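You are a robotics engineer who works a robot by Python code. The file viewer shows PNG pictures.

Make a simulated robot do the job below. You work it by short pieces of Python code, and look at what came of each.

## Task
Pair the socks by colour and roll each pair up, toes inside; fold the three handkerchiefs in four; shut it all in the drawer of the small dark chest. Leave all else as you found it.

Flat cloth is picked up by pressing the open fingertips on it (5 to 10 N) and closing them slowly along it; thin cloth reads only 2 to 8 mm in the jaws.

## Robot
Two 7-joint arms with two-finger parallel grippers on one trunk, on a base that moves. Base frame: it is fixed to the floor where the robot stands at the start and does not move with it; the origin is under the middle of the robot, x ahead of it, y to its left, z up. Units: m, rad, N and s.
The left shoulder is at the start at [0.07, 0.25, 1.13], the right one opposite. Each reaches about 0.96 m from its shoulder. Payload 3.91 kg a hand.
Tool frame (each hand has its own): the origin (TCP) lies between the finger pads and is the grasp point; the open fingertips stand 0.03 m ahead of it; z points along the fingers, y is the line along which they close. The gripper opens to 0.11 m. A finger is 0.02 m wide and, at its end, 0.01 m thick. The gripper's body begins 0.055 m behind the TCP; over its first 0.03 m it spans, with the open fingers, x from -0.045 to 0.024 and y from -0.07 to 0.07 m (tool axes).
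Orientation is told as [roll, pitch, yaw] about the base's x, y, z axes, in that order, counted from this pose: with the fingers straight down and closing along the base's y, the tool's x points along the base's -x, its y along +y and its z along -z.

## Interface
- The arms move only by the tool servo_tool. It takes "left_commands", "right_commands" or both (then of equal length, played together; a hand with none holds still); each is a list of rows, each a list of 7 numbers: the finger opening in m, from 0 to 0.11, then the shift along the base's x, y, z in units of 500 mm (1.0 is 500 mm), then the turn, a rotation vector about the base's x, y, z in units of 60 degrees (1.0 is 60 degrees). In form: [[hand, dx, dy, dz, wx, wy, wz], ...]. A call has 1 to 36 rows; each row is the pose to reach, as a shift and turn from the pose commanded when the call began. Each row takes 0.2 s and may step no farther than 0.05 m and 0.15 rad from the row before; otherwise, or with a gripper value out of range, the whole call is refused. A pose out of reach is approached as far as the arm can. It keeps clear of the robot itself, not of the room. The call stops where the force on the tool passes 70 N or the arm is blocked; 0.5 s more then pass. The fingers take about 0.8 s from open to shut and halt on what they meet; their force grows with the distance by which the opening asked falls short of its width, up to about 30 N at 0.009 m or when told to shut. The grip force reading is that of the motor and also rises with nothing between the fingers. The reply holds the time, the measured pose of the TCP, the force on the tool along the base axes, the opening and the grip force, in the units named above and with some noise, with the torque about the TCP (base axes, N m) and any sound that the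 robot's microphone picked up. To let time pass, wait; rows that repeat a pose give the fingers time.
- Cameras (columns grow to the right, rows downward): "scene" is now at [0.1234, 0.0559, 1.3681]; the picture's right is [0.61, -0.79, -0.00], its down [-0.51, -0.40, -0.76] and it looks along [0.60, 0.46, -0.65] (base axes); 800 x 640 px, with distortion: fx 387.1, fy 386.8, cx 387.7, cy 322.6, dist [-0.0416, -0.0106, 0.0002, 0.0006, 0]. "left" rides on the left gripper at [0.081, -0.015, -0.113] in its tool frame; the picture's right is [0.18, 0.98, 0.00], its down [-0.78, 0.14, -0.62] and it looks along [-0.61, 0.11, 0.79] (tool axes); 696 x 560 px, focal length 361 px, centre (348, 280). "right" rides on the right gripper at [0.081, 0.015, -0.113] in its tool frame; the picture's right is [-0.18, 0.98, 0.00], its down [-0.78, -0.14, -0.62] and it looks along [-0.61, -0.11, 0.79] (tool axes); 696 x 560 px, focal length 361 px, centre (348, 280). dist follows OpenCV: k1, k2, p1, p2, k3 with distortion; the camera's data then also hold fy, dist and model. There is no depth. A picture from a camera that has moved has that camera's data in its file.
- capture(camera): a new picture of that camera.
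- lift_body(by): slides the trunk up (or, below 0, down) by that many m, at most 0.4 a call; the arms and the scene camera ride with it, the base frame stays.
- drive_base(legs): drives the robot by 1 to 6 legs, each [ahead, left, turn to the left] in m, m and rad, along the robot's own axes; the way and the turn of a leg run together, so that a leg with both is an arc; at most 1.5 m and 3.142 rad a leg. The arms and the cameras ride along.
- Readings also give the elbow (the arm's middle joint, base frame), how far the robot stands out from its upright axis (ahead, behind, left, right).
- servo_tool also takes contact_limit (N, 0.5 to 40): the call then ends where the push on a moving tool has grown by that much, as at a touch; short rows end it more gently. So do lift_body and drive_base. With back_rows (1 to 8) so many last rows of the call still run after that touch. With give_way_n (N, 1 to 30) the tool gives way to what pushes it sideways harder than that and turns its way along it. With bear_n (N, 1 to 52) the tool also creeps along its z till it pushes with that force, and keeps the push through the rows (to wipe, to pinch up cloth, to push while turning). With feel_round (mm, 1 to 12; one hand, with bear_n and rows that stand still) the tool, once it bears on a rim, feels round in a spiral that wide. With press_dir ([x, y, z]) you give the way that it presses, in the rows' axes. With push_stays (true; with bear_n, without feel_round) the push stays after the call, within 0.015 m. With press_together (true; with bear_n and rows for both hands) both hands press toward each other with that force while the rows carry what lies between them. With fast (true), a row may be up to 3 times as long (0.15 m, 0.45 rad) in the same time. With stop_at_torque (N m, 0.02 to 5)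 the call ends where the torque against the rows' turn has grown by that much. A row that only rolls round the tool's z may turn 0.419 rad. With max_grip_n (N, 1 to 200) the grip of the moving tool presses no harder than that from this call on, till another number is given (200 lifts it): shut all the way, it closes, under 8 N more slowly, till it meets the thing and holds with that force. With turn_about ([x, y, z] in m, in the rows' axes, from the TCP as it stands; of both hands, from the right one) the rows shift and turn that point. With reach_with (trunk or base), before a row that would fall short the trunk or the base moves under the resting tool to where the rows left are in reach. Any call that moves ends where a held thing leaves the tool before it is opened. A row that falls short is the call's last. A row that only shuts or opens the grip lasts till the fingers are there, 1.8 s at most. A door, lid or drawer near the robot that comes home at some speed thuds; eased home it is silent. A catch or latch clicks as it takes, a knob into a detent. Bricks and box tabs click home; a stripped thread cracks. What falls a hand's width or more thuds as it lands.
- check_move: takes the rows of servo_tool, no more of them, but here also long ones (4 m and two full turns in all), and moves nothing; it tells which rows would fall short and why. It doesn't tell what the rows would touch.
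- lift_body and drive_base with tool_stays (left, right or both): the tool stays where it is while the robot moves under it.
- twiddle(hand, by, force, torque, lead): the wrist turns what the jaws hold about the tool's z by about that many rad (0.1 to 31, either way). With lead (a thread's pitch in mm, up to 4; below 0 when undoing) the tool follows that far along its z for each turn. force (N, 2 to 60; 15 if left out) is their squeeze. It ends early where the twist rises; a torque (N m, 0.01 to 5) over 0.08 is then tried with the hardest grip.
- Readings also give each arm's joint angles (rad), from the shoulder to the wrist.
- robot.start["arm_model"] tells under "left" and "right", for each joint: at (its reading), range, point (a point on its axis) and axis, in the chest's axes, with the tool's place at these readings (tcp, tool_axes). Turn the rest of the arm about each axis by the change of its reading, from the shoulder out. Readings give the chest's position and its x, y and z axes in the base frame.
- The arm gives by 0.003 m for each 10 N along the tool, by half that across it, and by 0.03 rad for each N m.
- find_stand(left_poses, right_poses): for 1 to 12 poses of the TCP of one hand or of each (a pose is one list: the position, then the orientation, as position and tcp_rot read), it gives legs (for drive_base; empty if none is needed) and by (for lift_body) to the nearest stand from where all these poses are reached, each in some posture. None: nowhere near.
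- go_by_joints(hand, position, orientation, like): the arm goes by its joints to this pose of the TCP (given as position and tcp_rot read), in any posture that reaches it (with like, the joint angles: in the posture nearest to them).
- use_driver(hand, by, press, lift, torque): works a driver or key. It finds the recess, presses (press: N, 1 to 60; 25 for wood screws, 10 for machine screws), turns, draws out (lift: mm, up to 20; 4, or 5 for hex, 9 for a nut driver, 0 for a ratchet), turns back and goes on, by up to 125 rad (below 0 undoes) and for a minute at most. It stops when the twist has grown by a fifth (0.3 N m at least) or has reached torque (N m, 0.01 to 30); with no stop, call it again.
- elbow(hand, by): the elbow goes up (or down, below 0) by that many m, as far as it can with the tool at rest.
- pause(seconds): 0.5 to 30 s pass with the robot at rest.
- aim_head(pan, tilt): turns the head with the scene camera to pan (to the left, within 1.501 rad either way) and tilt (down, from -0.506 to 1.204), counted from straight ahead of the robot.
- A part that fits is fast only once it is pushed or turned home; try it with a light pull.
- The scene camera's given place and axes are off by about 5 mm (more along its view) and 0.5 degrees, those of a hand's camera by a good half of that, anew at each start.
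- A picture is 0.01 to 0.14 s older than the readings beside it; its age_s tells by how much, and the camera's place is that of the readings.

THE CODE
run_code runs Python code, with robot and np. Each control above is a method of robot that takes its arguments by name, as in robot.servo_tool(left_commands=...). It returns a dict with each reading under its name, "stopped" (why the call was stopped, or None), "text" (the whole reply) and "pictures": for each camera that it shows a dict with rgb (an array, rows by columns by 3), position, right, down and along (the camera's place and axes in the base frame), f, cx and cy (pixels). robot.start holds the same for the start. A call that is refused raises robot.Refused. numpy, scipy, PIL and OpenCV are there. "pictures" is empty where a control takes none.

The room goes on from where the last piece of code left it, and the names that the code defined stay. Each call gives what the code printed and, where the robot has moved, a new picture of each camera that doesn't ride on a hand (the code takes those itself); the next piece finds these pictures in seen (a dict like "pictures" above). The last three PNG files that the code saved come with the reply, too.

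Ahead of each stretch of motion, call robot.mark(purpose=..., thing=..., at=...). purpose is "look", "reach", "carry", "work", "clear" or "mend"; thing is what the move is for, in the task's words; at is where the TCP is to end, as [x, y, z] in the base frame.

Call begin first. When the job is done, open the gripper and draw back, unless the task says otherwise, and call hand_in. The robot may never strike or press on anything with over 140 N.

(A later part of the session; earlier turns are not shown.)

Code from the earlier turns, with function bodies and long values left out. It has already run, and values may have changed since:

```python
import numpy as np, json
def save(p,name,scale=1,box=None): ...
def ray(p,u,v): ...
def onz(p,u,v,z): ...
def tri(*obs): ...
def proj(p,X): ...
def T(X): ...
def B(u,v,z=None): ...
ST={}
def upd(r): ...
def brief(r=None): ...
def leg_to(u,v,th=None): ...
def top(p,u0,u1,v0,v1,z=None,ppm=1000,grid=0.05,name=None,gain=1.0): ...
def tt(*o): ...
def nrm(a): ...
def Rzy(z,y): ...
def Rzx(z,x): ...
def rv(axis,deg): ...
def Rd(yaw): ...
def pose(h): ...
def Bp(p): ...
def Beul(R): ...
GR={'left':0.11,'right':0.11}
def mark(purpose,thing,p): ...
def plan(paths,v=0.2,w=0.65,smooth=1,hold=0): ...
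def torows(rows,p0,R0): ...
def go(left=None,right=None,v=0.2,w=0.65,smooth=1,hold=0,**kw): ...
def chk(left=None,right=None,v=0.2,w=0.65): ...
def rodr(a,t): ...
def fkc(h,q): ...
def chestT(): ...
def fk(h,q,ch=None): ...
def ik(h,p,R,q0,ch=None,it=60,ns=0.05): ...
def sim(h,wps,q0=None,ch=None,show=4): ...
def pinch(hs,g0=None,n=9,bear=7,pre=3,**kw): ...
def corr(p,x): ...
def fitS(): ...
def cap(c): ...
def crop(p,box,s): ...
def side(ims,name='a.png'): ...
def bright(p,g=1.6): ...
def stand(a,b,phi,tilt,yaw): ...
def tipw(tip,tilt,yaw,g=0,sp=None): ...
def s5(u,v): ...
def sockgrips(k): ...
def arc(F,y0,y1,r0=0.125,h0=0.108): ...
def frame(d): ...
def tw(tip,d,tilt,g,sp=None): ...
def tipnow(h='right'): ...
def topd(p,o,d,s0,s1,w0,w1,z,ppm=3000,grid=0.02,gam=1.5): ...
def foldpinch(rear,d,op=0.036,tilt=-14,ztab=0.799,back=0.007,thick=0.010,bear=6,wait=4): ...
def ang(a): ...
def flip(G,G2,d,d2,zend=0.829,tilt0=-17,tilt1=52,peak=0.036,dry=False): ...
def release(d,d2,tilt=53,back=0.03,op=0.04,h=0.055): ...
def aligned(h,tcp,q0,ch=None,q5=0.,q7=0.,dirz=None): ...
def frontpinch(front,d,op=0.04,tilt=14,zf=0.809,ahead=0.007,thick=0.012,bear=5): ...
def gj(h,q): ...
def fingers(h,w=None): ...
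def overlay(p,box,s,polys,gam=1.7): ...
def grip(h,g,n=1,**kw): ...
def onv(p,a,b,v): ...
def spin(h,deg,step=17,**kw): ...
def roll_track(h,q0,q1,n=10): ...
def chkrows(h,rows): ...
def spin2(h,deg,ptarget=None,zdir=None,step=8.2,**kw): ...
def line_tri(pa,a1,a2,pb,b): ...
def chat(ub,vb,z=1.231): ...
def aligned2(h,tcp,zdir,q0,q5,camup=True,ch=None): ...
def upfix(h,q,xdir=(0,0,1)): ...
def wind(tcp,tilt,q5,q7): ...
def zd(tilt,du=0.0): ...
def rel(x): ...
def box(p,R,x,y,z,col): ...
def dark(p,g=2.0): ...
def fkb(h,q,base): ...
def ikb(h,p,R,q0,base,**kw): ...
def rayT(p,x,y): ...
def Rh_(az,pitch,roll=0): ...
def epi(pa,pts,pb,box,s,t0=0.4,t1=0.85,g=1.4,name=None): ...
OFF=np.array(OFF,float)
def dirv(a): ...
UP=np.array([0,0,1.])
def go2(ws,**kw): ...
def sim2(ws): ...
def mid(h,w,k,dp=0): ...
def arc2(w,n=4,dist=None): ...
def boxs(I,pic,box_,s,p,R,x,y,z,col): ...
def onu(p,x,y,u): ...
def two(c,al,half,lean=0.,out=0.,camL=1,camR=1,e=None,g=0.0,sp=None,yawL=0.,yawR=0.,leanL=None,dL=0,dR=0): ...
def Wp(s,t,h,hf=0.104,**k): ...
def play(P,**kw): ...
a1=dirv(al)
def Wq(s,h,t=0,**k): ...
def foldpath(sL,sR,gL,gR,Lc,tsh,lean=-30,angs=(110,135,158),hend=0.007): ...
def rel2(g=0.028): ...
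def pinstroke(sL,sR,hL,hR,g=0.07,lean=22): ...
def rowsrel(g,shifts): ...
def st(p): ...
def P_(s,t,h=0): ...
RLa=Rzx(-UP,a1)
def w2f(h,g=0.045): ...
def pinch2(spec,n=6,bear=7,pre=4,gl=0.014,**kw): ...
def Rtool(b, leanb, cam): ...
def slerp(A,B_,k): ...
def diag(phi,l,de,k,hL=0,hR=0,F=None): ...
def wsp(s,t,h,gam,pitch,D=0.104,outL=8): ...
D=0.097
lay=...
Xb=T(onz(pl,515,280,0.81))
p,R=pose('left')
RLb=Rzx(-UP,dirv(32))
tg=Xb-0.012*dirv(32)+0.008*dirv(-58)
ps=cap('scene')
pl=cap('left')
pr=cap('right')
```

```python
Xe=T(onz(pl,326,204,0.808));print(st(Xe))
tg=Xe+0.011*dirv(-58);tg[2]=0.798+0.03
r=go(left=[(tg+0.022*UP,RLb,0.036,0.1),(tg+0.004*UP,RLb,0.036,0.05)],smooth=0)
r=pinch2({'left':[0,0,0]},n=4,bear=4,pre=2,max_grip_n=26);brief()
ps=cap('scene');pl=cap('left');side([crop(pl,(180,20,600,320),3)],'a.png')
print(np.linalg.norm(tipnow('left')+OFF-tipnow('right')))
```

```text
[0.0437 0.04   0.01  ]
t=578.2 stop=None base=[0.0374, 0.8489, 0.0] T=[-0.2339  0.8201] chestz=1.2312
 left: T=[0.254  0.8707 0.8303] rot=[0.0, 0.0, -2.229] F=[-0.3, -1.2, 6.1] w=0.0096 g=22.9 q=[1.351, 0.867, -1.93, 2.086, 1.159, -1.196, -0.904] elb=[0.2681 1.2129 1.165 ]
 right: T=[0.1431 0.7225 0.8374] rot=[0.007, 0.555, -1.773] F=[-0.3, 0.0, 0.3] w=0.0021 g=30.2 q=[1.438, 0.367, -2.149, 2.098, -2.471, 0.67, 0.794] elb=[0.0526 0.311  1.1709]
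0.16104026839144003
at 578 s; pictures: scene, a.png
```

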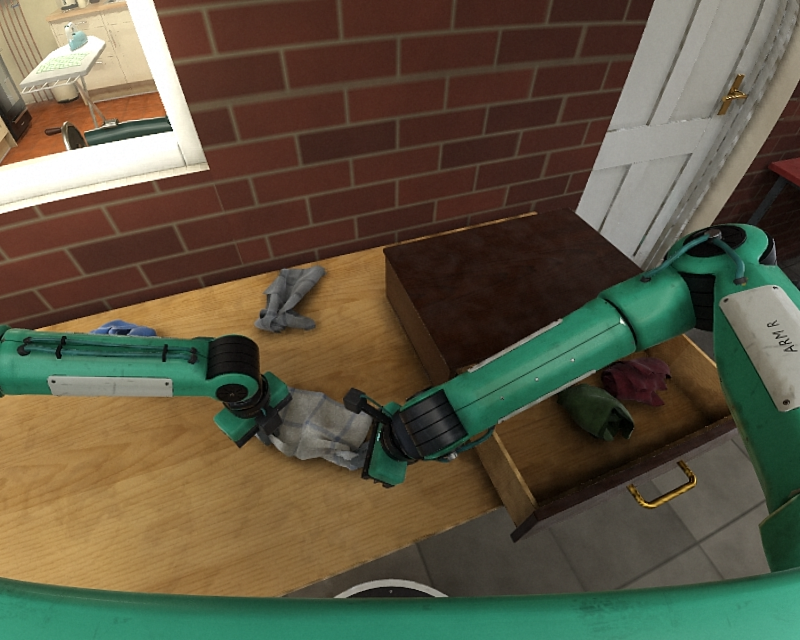

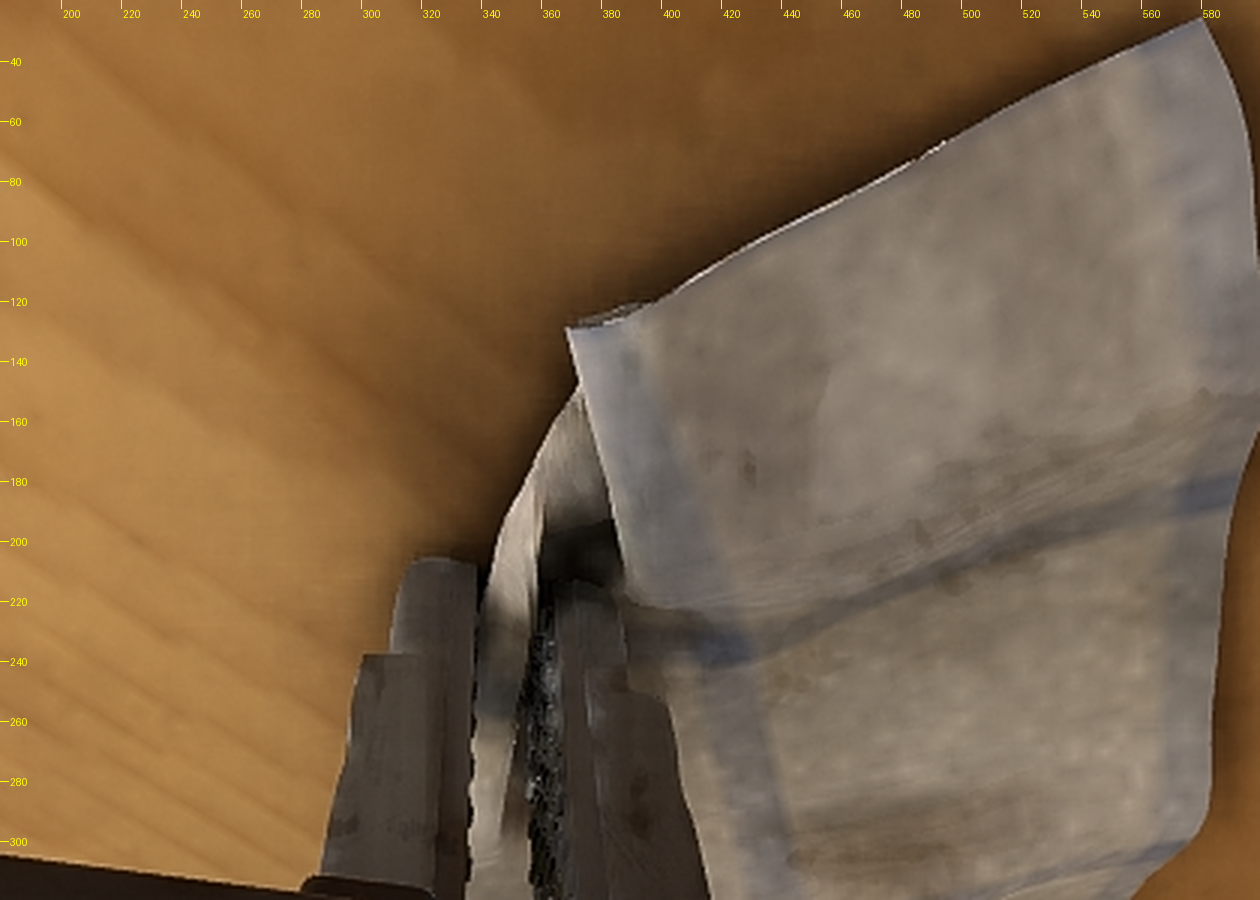

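```python
K=dict(camL=1,camR=1)
w1=two(P_(0.055,-0.05,0.06),55,0.083,out=10,**K);w1['right']=(P_(0.055,-0.05,0.06)-0.083*dirv(55)-0.03*Rh_(55,68,0)[:,2],Rh_(55,68,0),0.0)
w2=two(P_(0.03,-0.04,0.17),58,0.09,**K)
mark('mend','white handkerchief',w2['right'][0])
r=go2([w1,w2],v=0.12);brief()
ps=cap('scene');pl=cap('left');pr=cap('right');side([pl['rgb'],pr['rgb']],'b.png')
side([crop(ps,(170,340,400,520),5)],'a.png')
```

```text
t=581.0 stop=None base=[0.0374, 0.8489, 0.002] T=[-0.2339  0.8201] chestz=1.2318
 left: T=[0.2529 0.9002 0.9948] rot=[-0.003, 0.0, -1.775] F=[0.6, -0.3, -0.4] w=0.0021 g=29.4 q=[1.597, 1.037, -1.745, 2.283, 1.48, -1.449, -0.525] elb=[0.2405 1.2679 1.2348]
 right: T=[0.1469 0.7438 0.9982] rot=[-0.004, 0.002, -1.777] F=[-0.1, -0.2, -0.3] w=0.0021 g=30.5 q=[1.913, 0.08, -1.983, 2.035, -1.412, 1.084, 0.478] elb=[0.0966 0.4165 1.3589]
at 582 s; pictures: scene, b.png, a.png
```

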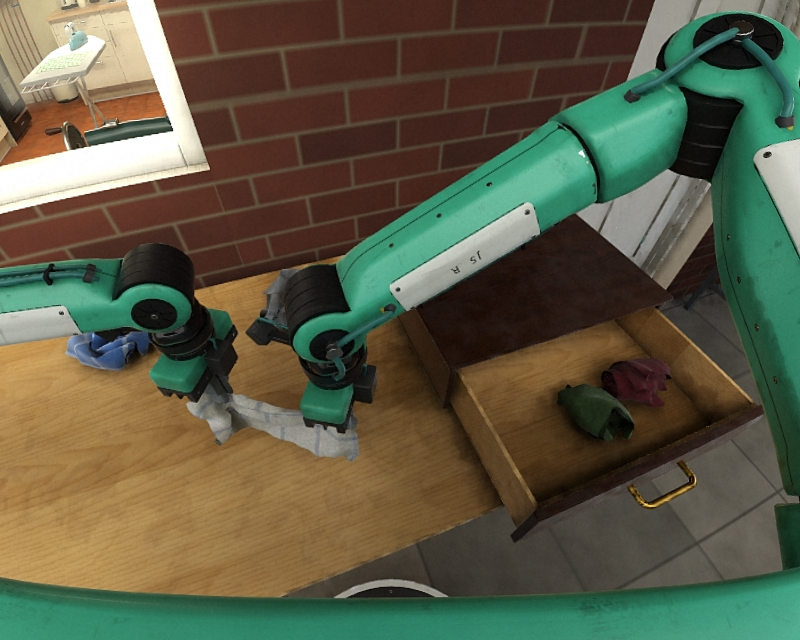

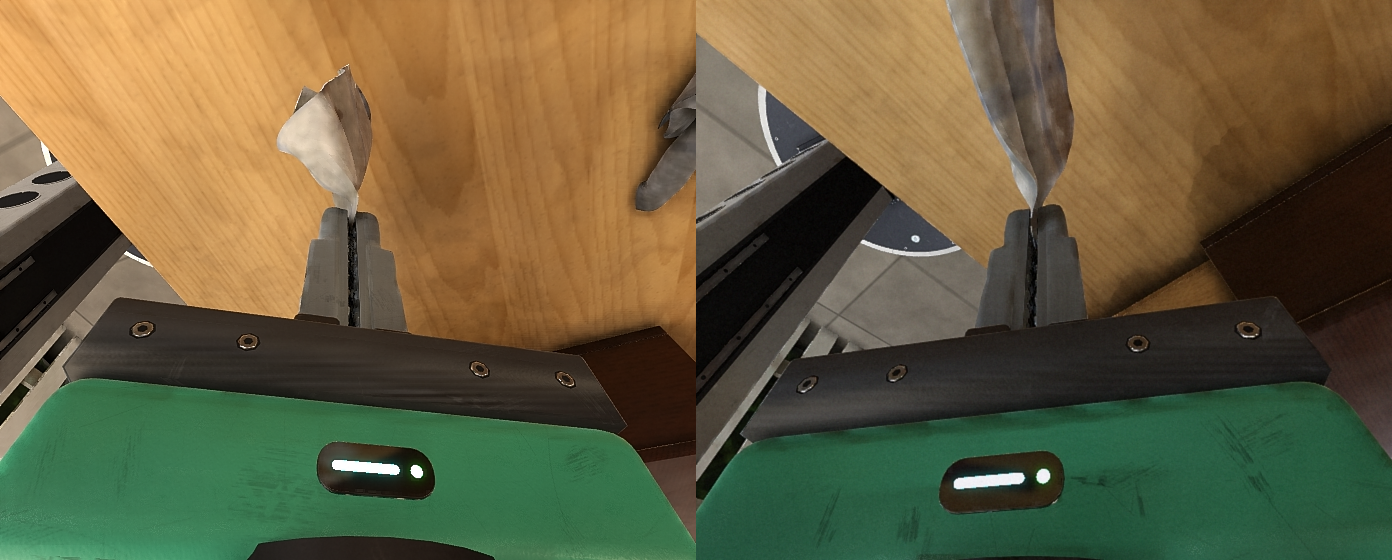

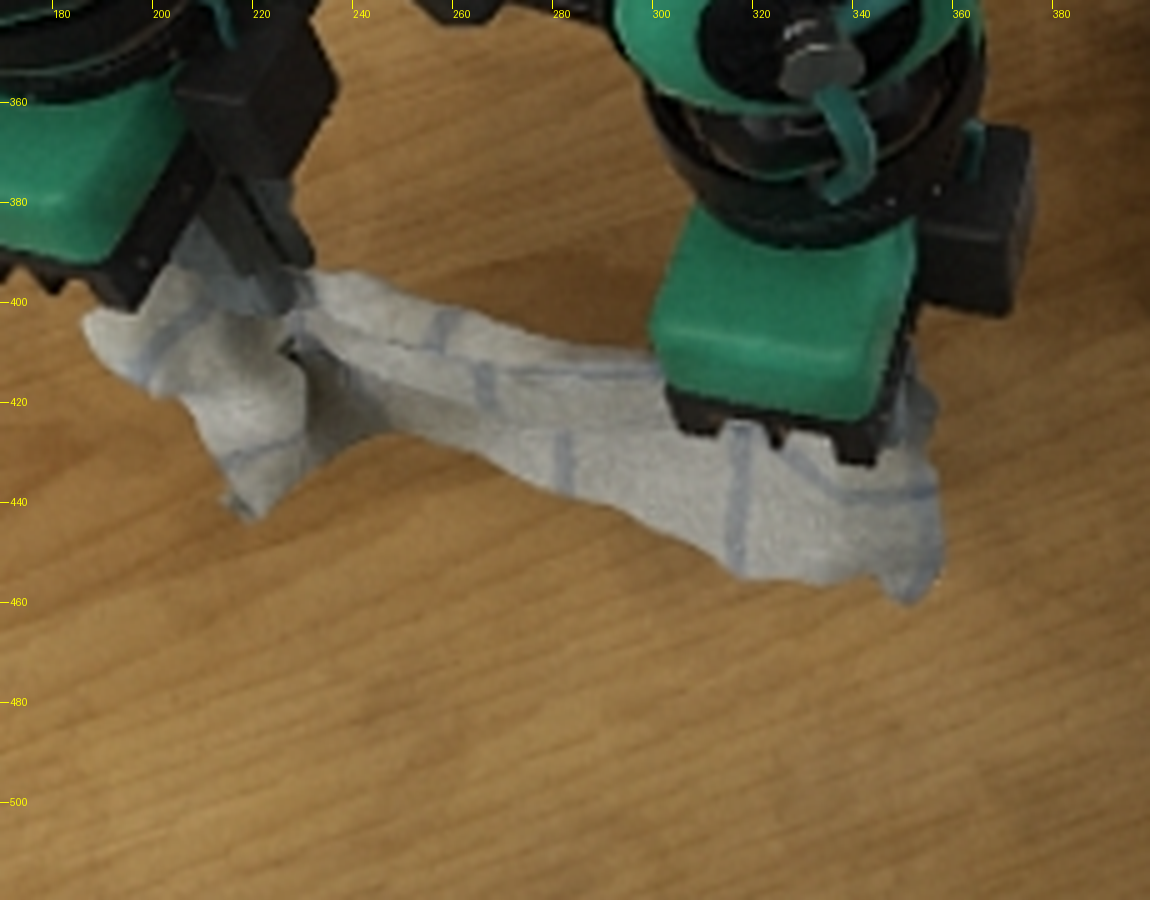

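```python
wA=two(P_(0.015,-0.025,0.15),58,0.095,**K)
r=go2([wA],v=0.08);print(ST['left_force'],ST['right_force'])
ps=cap('scene');pl=cap('left');pr=cap('right');side([pl['rgb'],pr['rgb']],'b.png')
side([crop(ps,(170,340,400,520),5)],'a.png')
```

```text
[0.3, -2.2, -0.1] [-0.7, 1.4, -0.4]
at 584 s; pictures: scene, b.png, a.png
```

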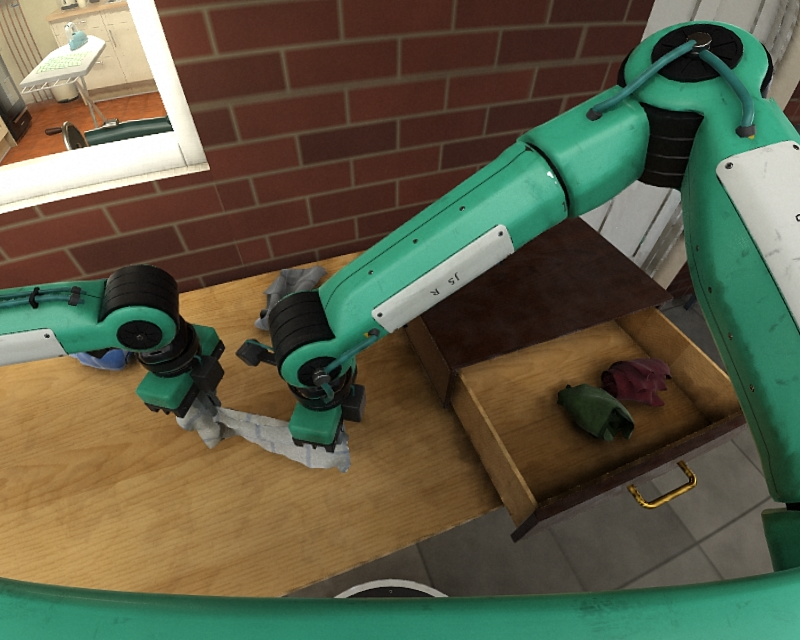

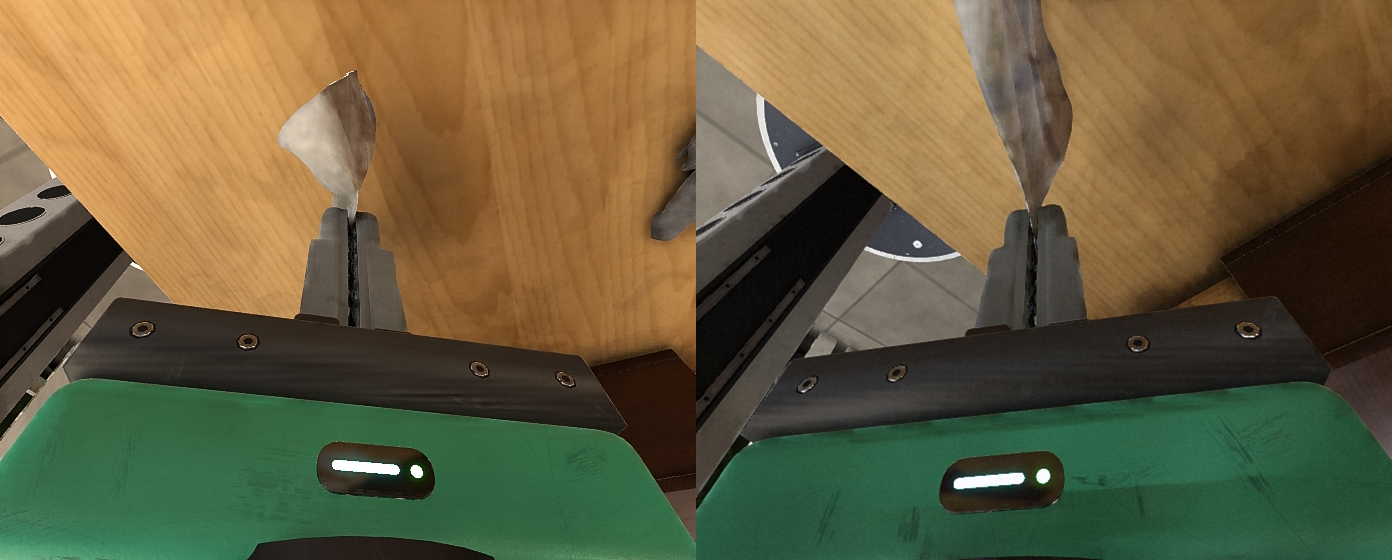

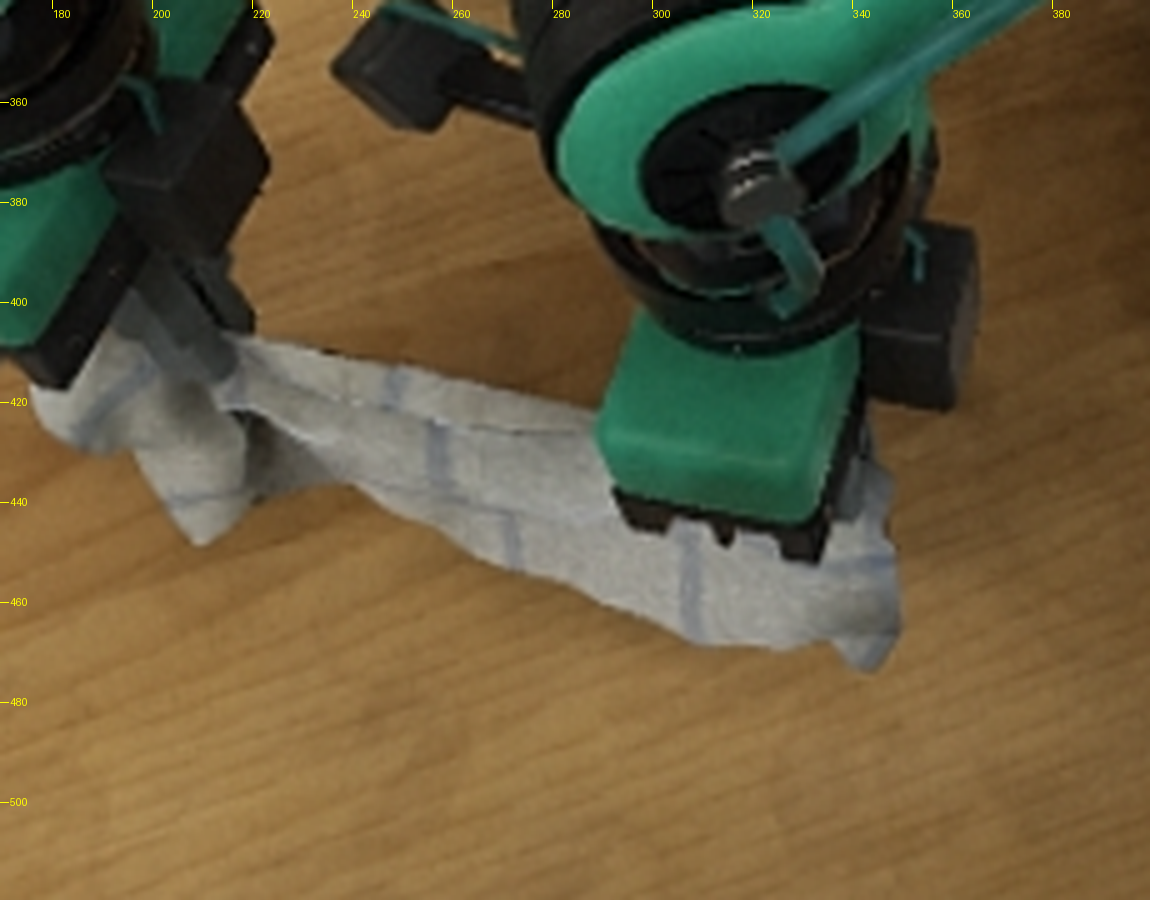

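```python
ws=[two(P_(s,t,h),58,0.094,lean=ln,**K) for s,t,h,ln in[(0.04,-0.03,0.118,4),(0.085,-0.04,0.07,10),(0.125,-0.048,0.036,16),(0.155,-0.053,0.018,20),(0.175,-0.055,0.012,20)]]
sim('right',[w['right'] for w in ws[-2:]])
mark('mend','white handkerchief',ws[-1]['right'][0])
r=go2(ws,v=0.11);brief()
ps=cap('scene');pl=cap('left');pr=cap('right');side([pl['rgb'],pr['rgb']],'b.png')
side([crop(ps,(200,340,420,500),6)],'a.png')
```

```text
[0.252 0.658 0.844] q [ 1.43  0.22 -1.93  1.45 -1.3   1.22 -0.22] err 0.000 0.00 elb [0.09 0.36 1.17]
   [0.268 0.645 0.838] q [ 1.41  0.21 -1.91  1.39 -1.31  1.25 -0.27] err 0.000 0.00 elb [0.09 0.36 1.16]
t=586.9 stop=None base=[0.0374, 0.8489, 0.002] T=[-0.2339  0.8201] chestz=1.231
 left: T=[0.3782 0.8072 0.8373] rot=[-0.347, 0.0, -1.779] F=[-0.5, -0.6, 2.3] w=0.0021 g=30.2 q=[1.368, 0.559, -1.82, 1.422, 1.665, -1.466, -0.92] elb=[0.3061 1.0956 1.1571]
 right: T=[0.2676 0.6456 0.8386] rot=[-0.347, -0.004, -1.777] F=[0.6, -0.5, 0.2] w=0.0021 g=29.7 q=[1.499, 0.183, -2.044, 1.407, -1.189, 1.155, -0.29] elb=[0.0966 0.3728 1.1939]
at 587 s; pictures: scene, b.png, a.png
```

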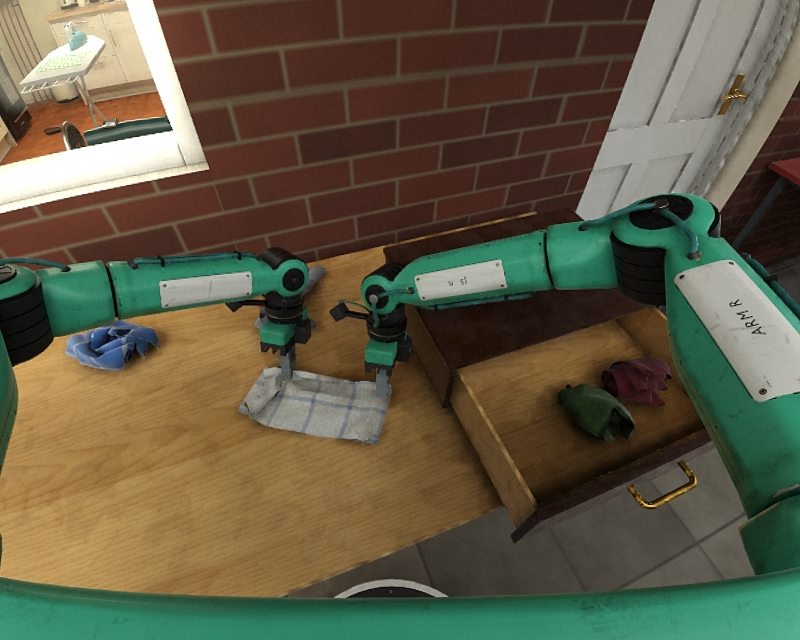

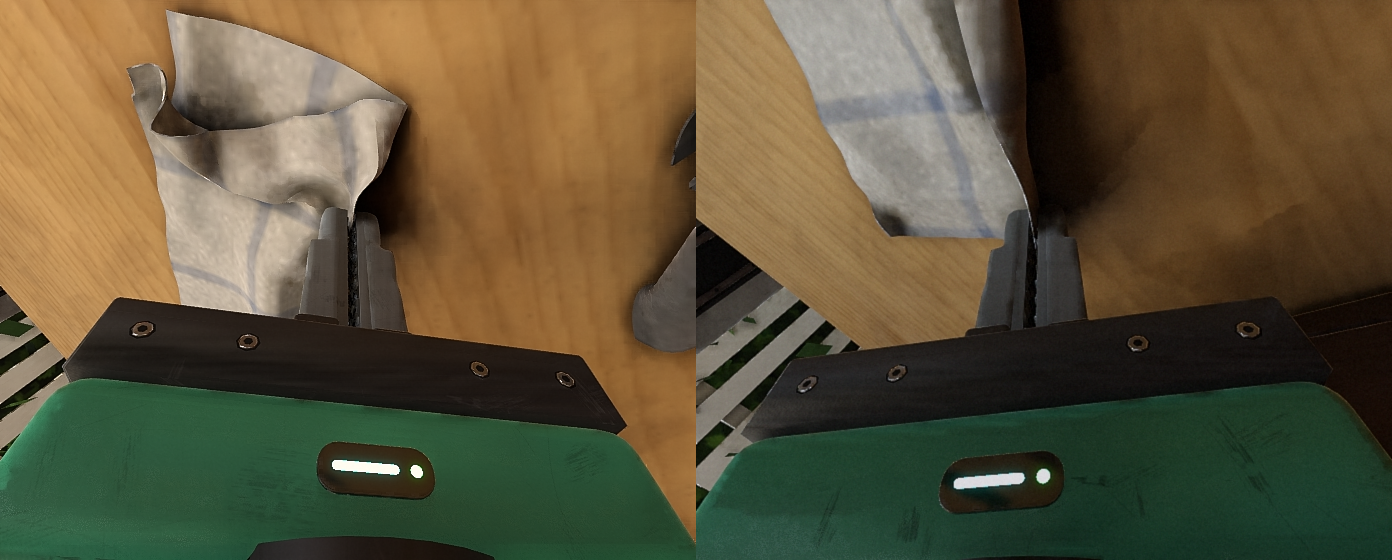

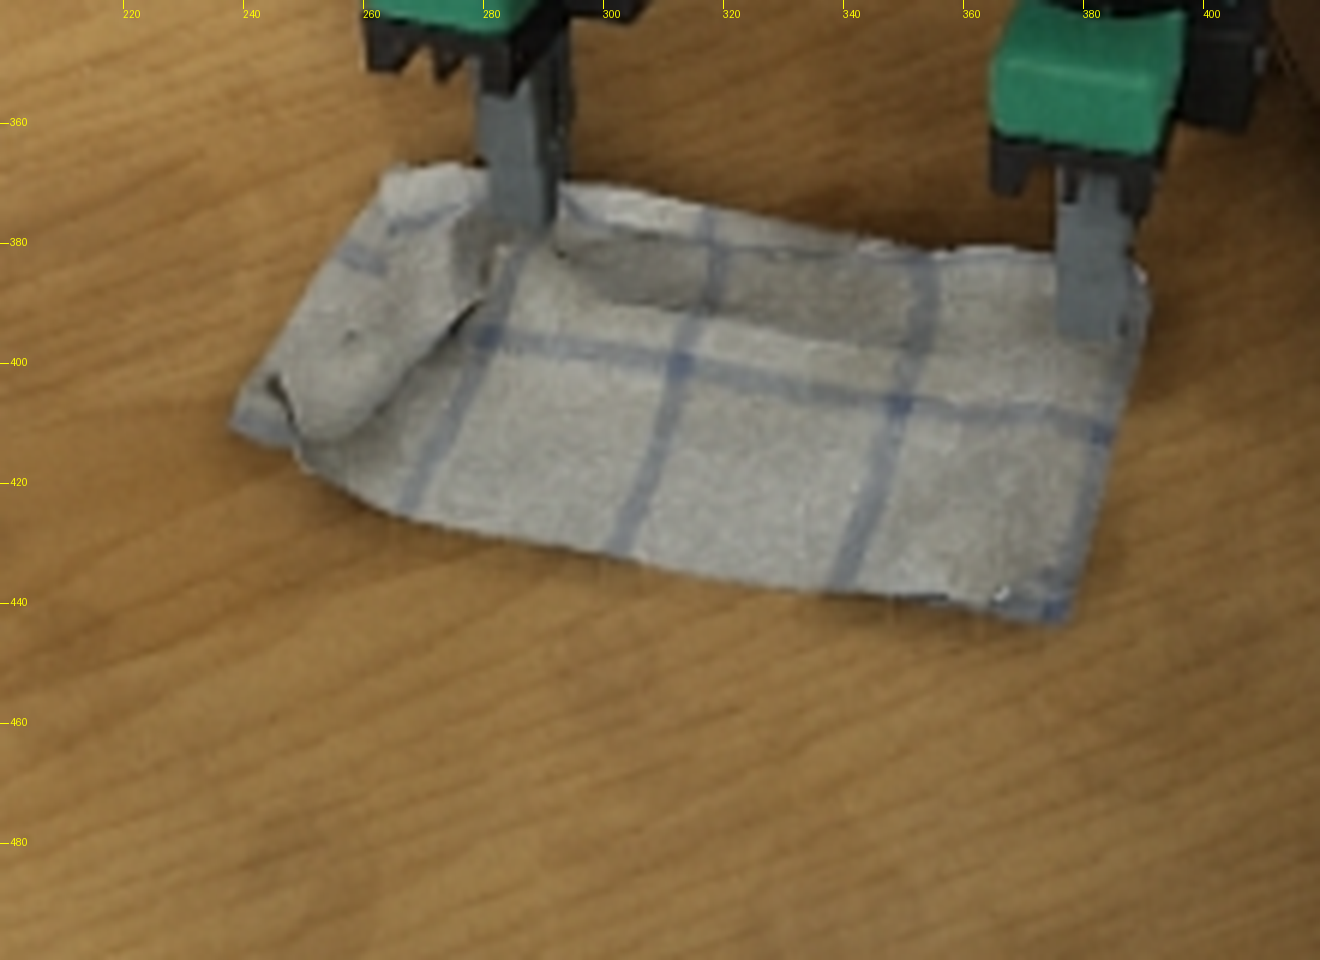

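```python
p,R=pose('left')
mark('mend','white handkerchief',P_(0.17,0.09,0.035))
r=go(left=[(p+0.004*UP,None,0.0,0.03),(p+0.012*UP-0.002*R[:,2],None,0.026,0.025),(p+0.018*UP-0.035*R[:,2],None,0.034,0.1),(P_(0.17,0.085,0.03+0.05),RLa,0.04)]);brief()
ps=cap('scene');pl=cap('left');pr=cap('right');side([pl['rgb'],pr['rgb']],'b.png')
side([crop(ps,(200,340,420,500),6)],'a.png')
```

```text
t=589.4 stop=None base=[0.0374, 0.8489, 0.0] T=[-0.2339  0.8201] chestz=1.2328
 left: T=[0.3795 0.8521 0.877 ] rot=[-0.001, 0.002, -1.778] F=[0.5, -0.5, -0.3] w=0.0411 g=0.0 q=[1.429, 0.812, -1.813, 1.778, 1.393, -1.258, -0.77] elb=[0.2824 1.1908 1.1881]
 right: T=[0.2681 0.6453 0.8385] rot=[-0.351, 0.002, -1.779] F=[0.2, -0.3, 0.6] w=0.0021 g=30.3 q=[1.494, 0.187, -2.042, 1.405, -1.19, 1.15, -0.297] elb=[0.0962 0.3717 1.1941]
at 589 s; pictures: scene, b.png, a.png
```

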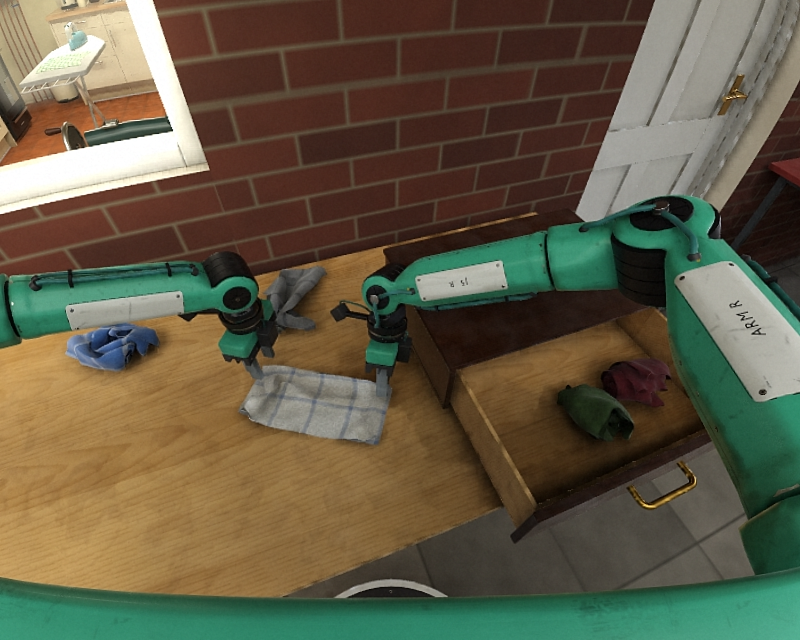

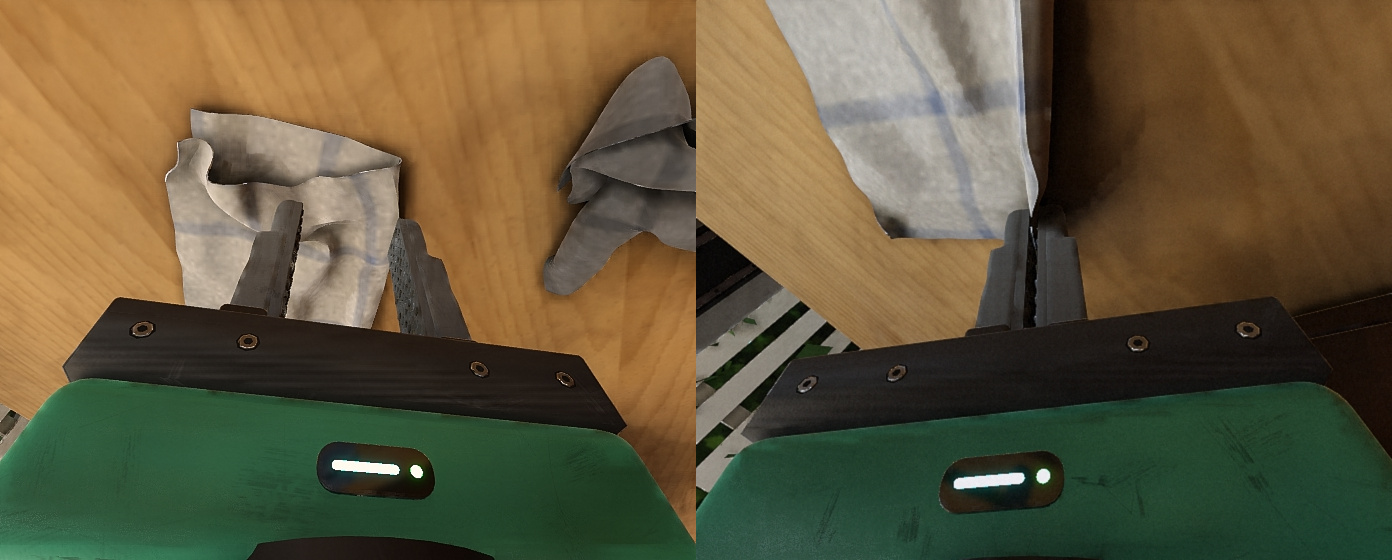

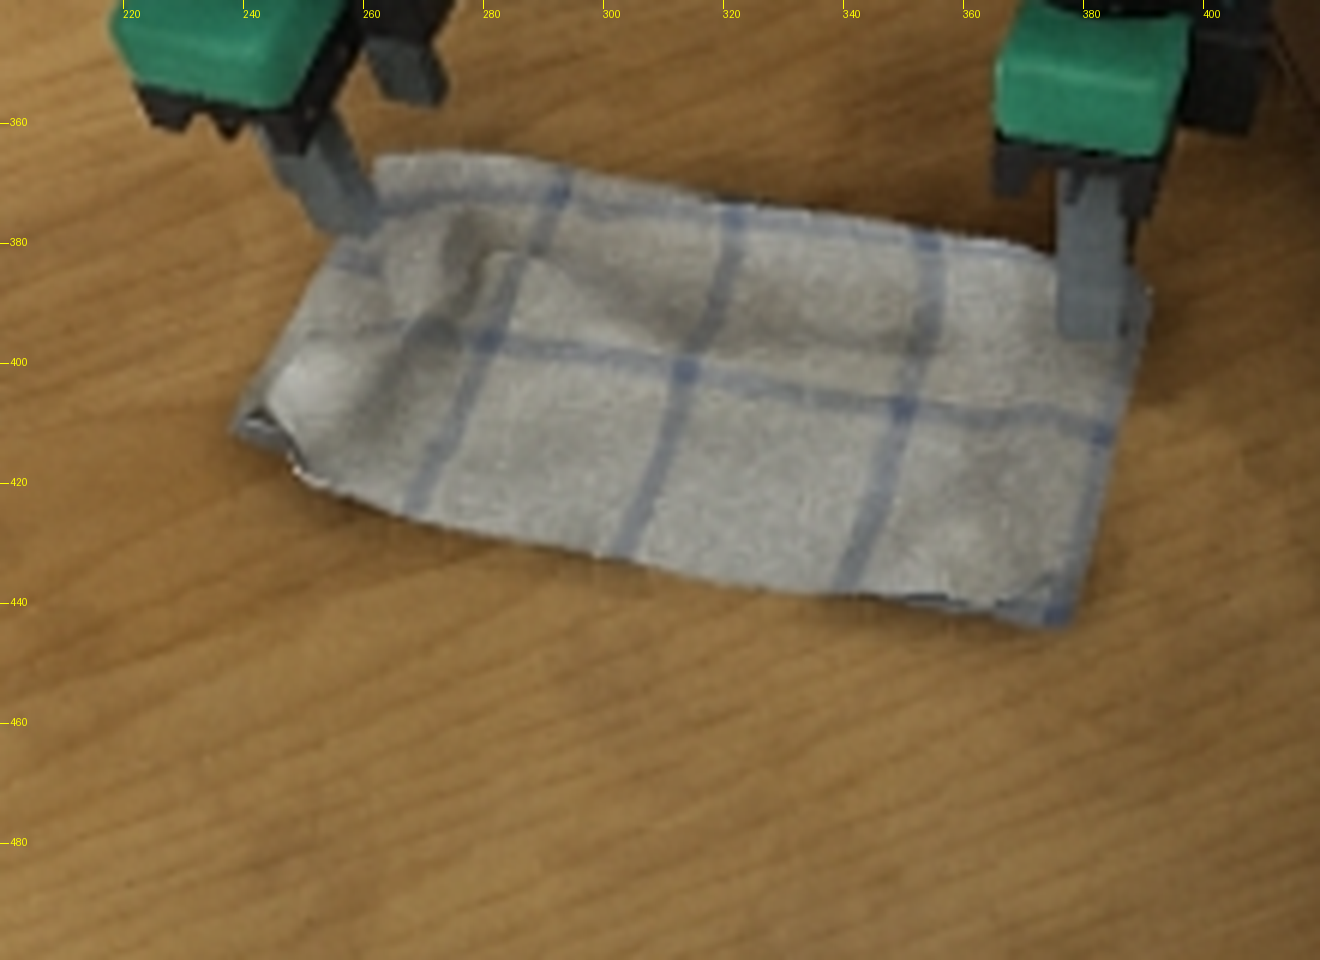

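```python
side([crop(pl,(150,90,440,290),5)],'a.png');side([crop({'rgb':np.clip(pr['rgb']*1.4,0,255)},(120,140,360,260),5)],'b.png')
print(tt((pl,402,158),(ps,263,366)),tt((pl,192,110),(ps,238,411)))
for x,y,z in[(402,158,0.80),(355,175,0.81),(355,175,0.82),(192,110,0.799),(325,134,0.799)]: print(x,y,z,st(T(onz(pl,x,y,z))),np.round(proj(ps,onz(pl,x,y,z))))
```

```text
(array([0.4124, 0.857 , 0.8035]), [0.0013, 0.0013]) (array([0.3257, 0.9173, 0.8051]), [0.0005, 0.0005])
402 158 0.8 [0.195  0.1064 0.002 ] [[263. 368.]]
355 175 0.81 [0.1715 0.0967 0.012 ] [[262. 375.]]
355 175 0.82 [0.1706 0.1006 0.022 ] [[258. 372.]]
192 110 0.799 [0.0874 0.1106 0.001 ] [[239. 414.]]
325 134 0.799 [0.1533 0.1109 0.001 ] [[253. 385.]]
at 589 s; pictures: a.png, b.png
```

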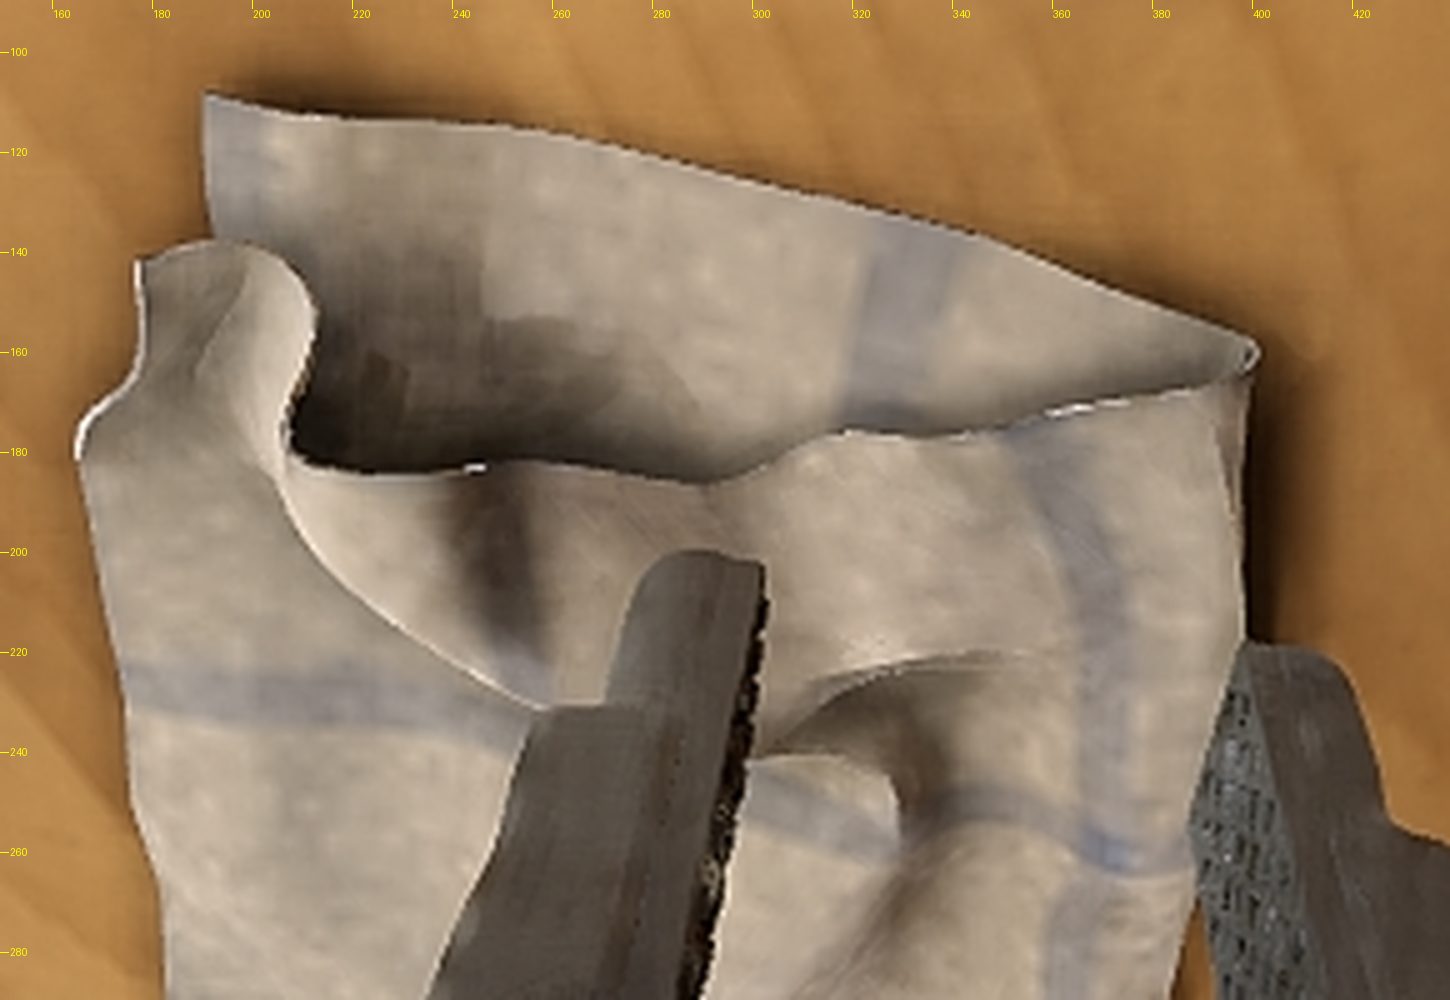

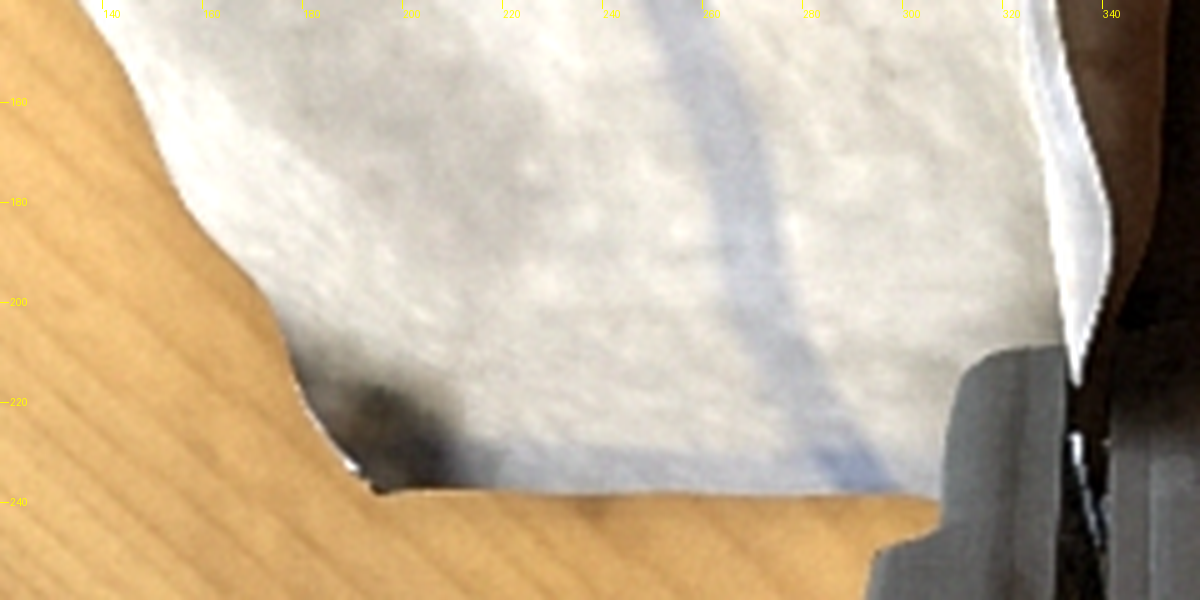

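```python
side([crop(ps,(225,360,305,435),13)],'a.png')
for px in[(178,142),(165,180),(200,138),(207,180),(175,228)]:
    print(px,[(z,tuple(st(T(onz(pl,*px,z)))[:2]),tuple(np.round(proj(ps,onz(pl,*px,z))[0]))) for z in(0.803,0.815,0.83,0.845)])
```

```text
(178, 142) [(0.803, (np.float64(0.0806), np.float64(0.095)), (np.float64(244.0), np.float64(418.0))), (0.815, (np.float64(0.0854), np.float64(0.0996)), (np.float64(241.0), np.float64(412.0))), (0.83, (np.float64(0.0915), np.float64(0.1053)), (np.float64(237.0), np.float64(405.0))), (0.845, (np.float64(0.0975), np.float64(0.111)), (np.float64(233.0), np.float64(397.0)))]
(165, 180) [(0.803, (np.float64(0.0715), np.float64(0.073)), (np.float64(253.0), np.float64(424.0))), (0.815, (np.float64(0.0769), np.float64(0.079)), (np.float64(250.0), np.float64(418.0))), (0.83, (np.float64(0.0837), np.float64(0.0864)), (np.float64(245.0), np.float64(410.0))), (0.845, (np.float64(0.0904), np.float64(0.0939)), (np.float64(240.0), np.float64(402.0)))]
(200, 138) [(0.803, (np.float64(0.0917), np.float64(0.099)), (np.float64(245.0), np.float64(412.0))), (0.815, (np.float64(0.0958), np.float64(0.1033)), (np.float64(242.0), np.float64(407.0))), (0.83, (np.float64(0.101), np.float64(0.1087)), (np.float64(238.0), np.float64(400.0))), (0.845, (np.float64(0.1061), np.float64(0.1141)), (np.float64(234.0), np.float64(393.0)))]
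(207, 180) [(0.803, (np.float64(0.0939), np.float64(0.077)), (np.float64(256.0), np.float64(413.0))), (0.815, (np.float64(0.0979), np.float64(0.0828)), (np.float64(252.0), np.float64(408.0))), (0.83, (np.float64(0.1028), np.float64(0.0899)), (np.float64(248.0), np.float64(401.0))), (0.845, (np.float64(0.1078), np.float64(0.0971)), (np.float64(243.0), np.float64(393.0)))]
(175, 228) [(0.803, (np.float64(0.0735), np.float64(0.0433)), (np.float64(269.0), np.float64(426.0))), (0.815, (np.float64(0.0788), np.float64(0.0512)), (np.float64(264.0), np.float64(420.0))), (0.83, (np.float64(0.0854), np.float64(0.0611)), (np.float64(258.0), np.float64(412.0))), (0.845, (np.float64(0.092), np.float64(0.0709)), (np.float64(253.0), np.float64(403.0)))]
at 589 s; pictures: a.png
```

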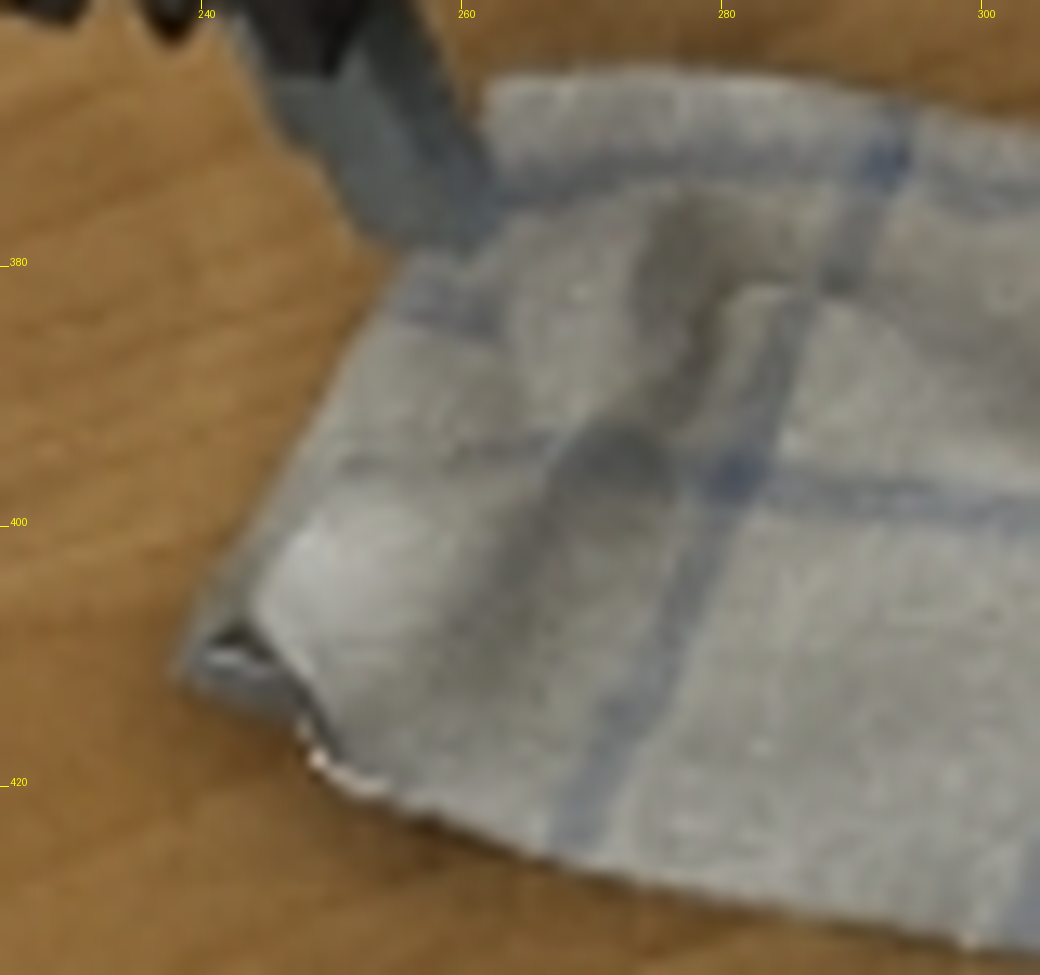

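```python
mark('mend','white handkerchief',P_(0.092,0.088,0.043))
r=go(left=[(P_(0.092,0.088,0.03+0.042),RLa,0.046,0.12),(P_(0.092,0.088,0.03+0.013),RLa,0.046,0.06)])
pl=cap('left');a=crop(pl,(220,100,460,300),3)
r=upd(robot.servo_tool(left_commands=[[g,0,0,0,0,0,0] for g in(0.03,0.014,0.0)],max_grip_n=26));GR['left']=0.0;brief()
pl=cap('left');side([a,crop(pl,(220,100,460,300),3)],'a.png')
```

```text
t=593.7 stop=None base=[0.0374, 0.8489, 0.0] T=[-0.2339  0.8201] chestz=1.2309
 left: T=[0.3151 0.8963 0.8401] rot=[0.002, 0.002, -1.775] F=[0.3, 0.2, -0.1] w=0.0024 g=29.8 q=[1.37, 0.932, -1.88, 1.972, 1.251, -1.192, -0.653] elb=[0.2574 1.2352 1.1749]
 right: T=[0.268  0.6457 0.8387] rot=[-0.349, 0.002, -1.778] F=[0.2, -0.4, 0.5] w=0.0021 g=30.4 q=[1.497, 0.187, -2.04, 1.407, -1.189, 1.152, -0.295] elb=[0.0959 0.3707 1.1928]
at 594 s; pictures: scene, a.png
```

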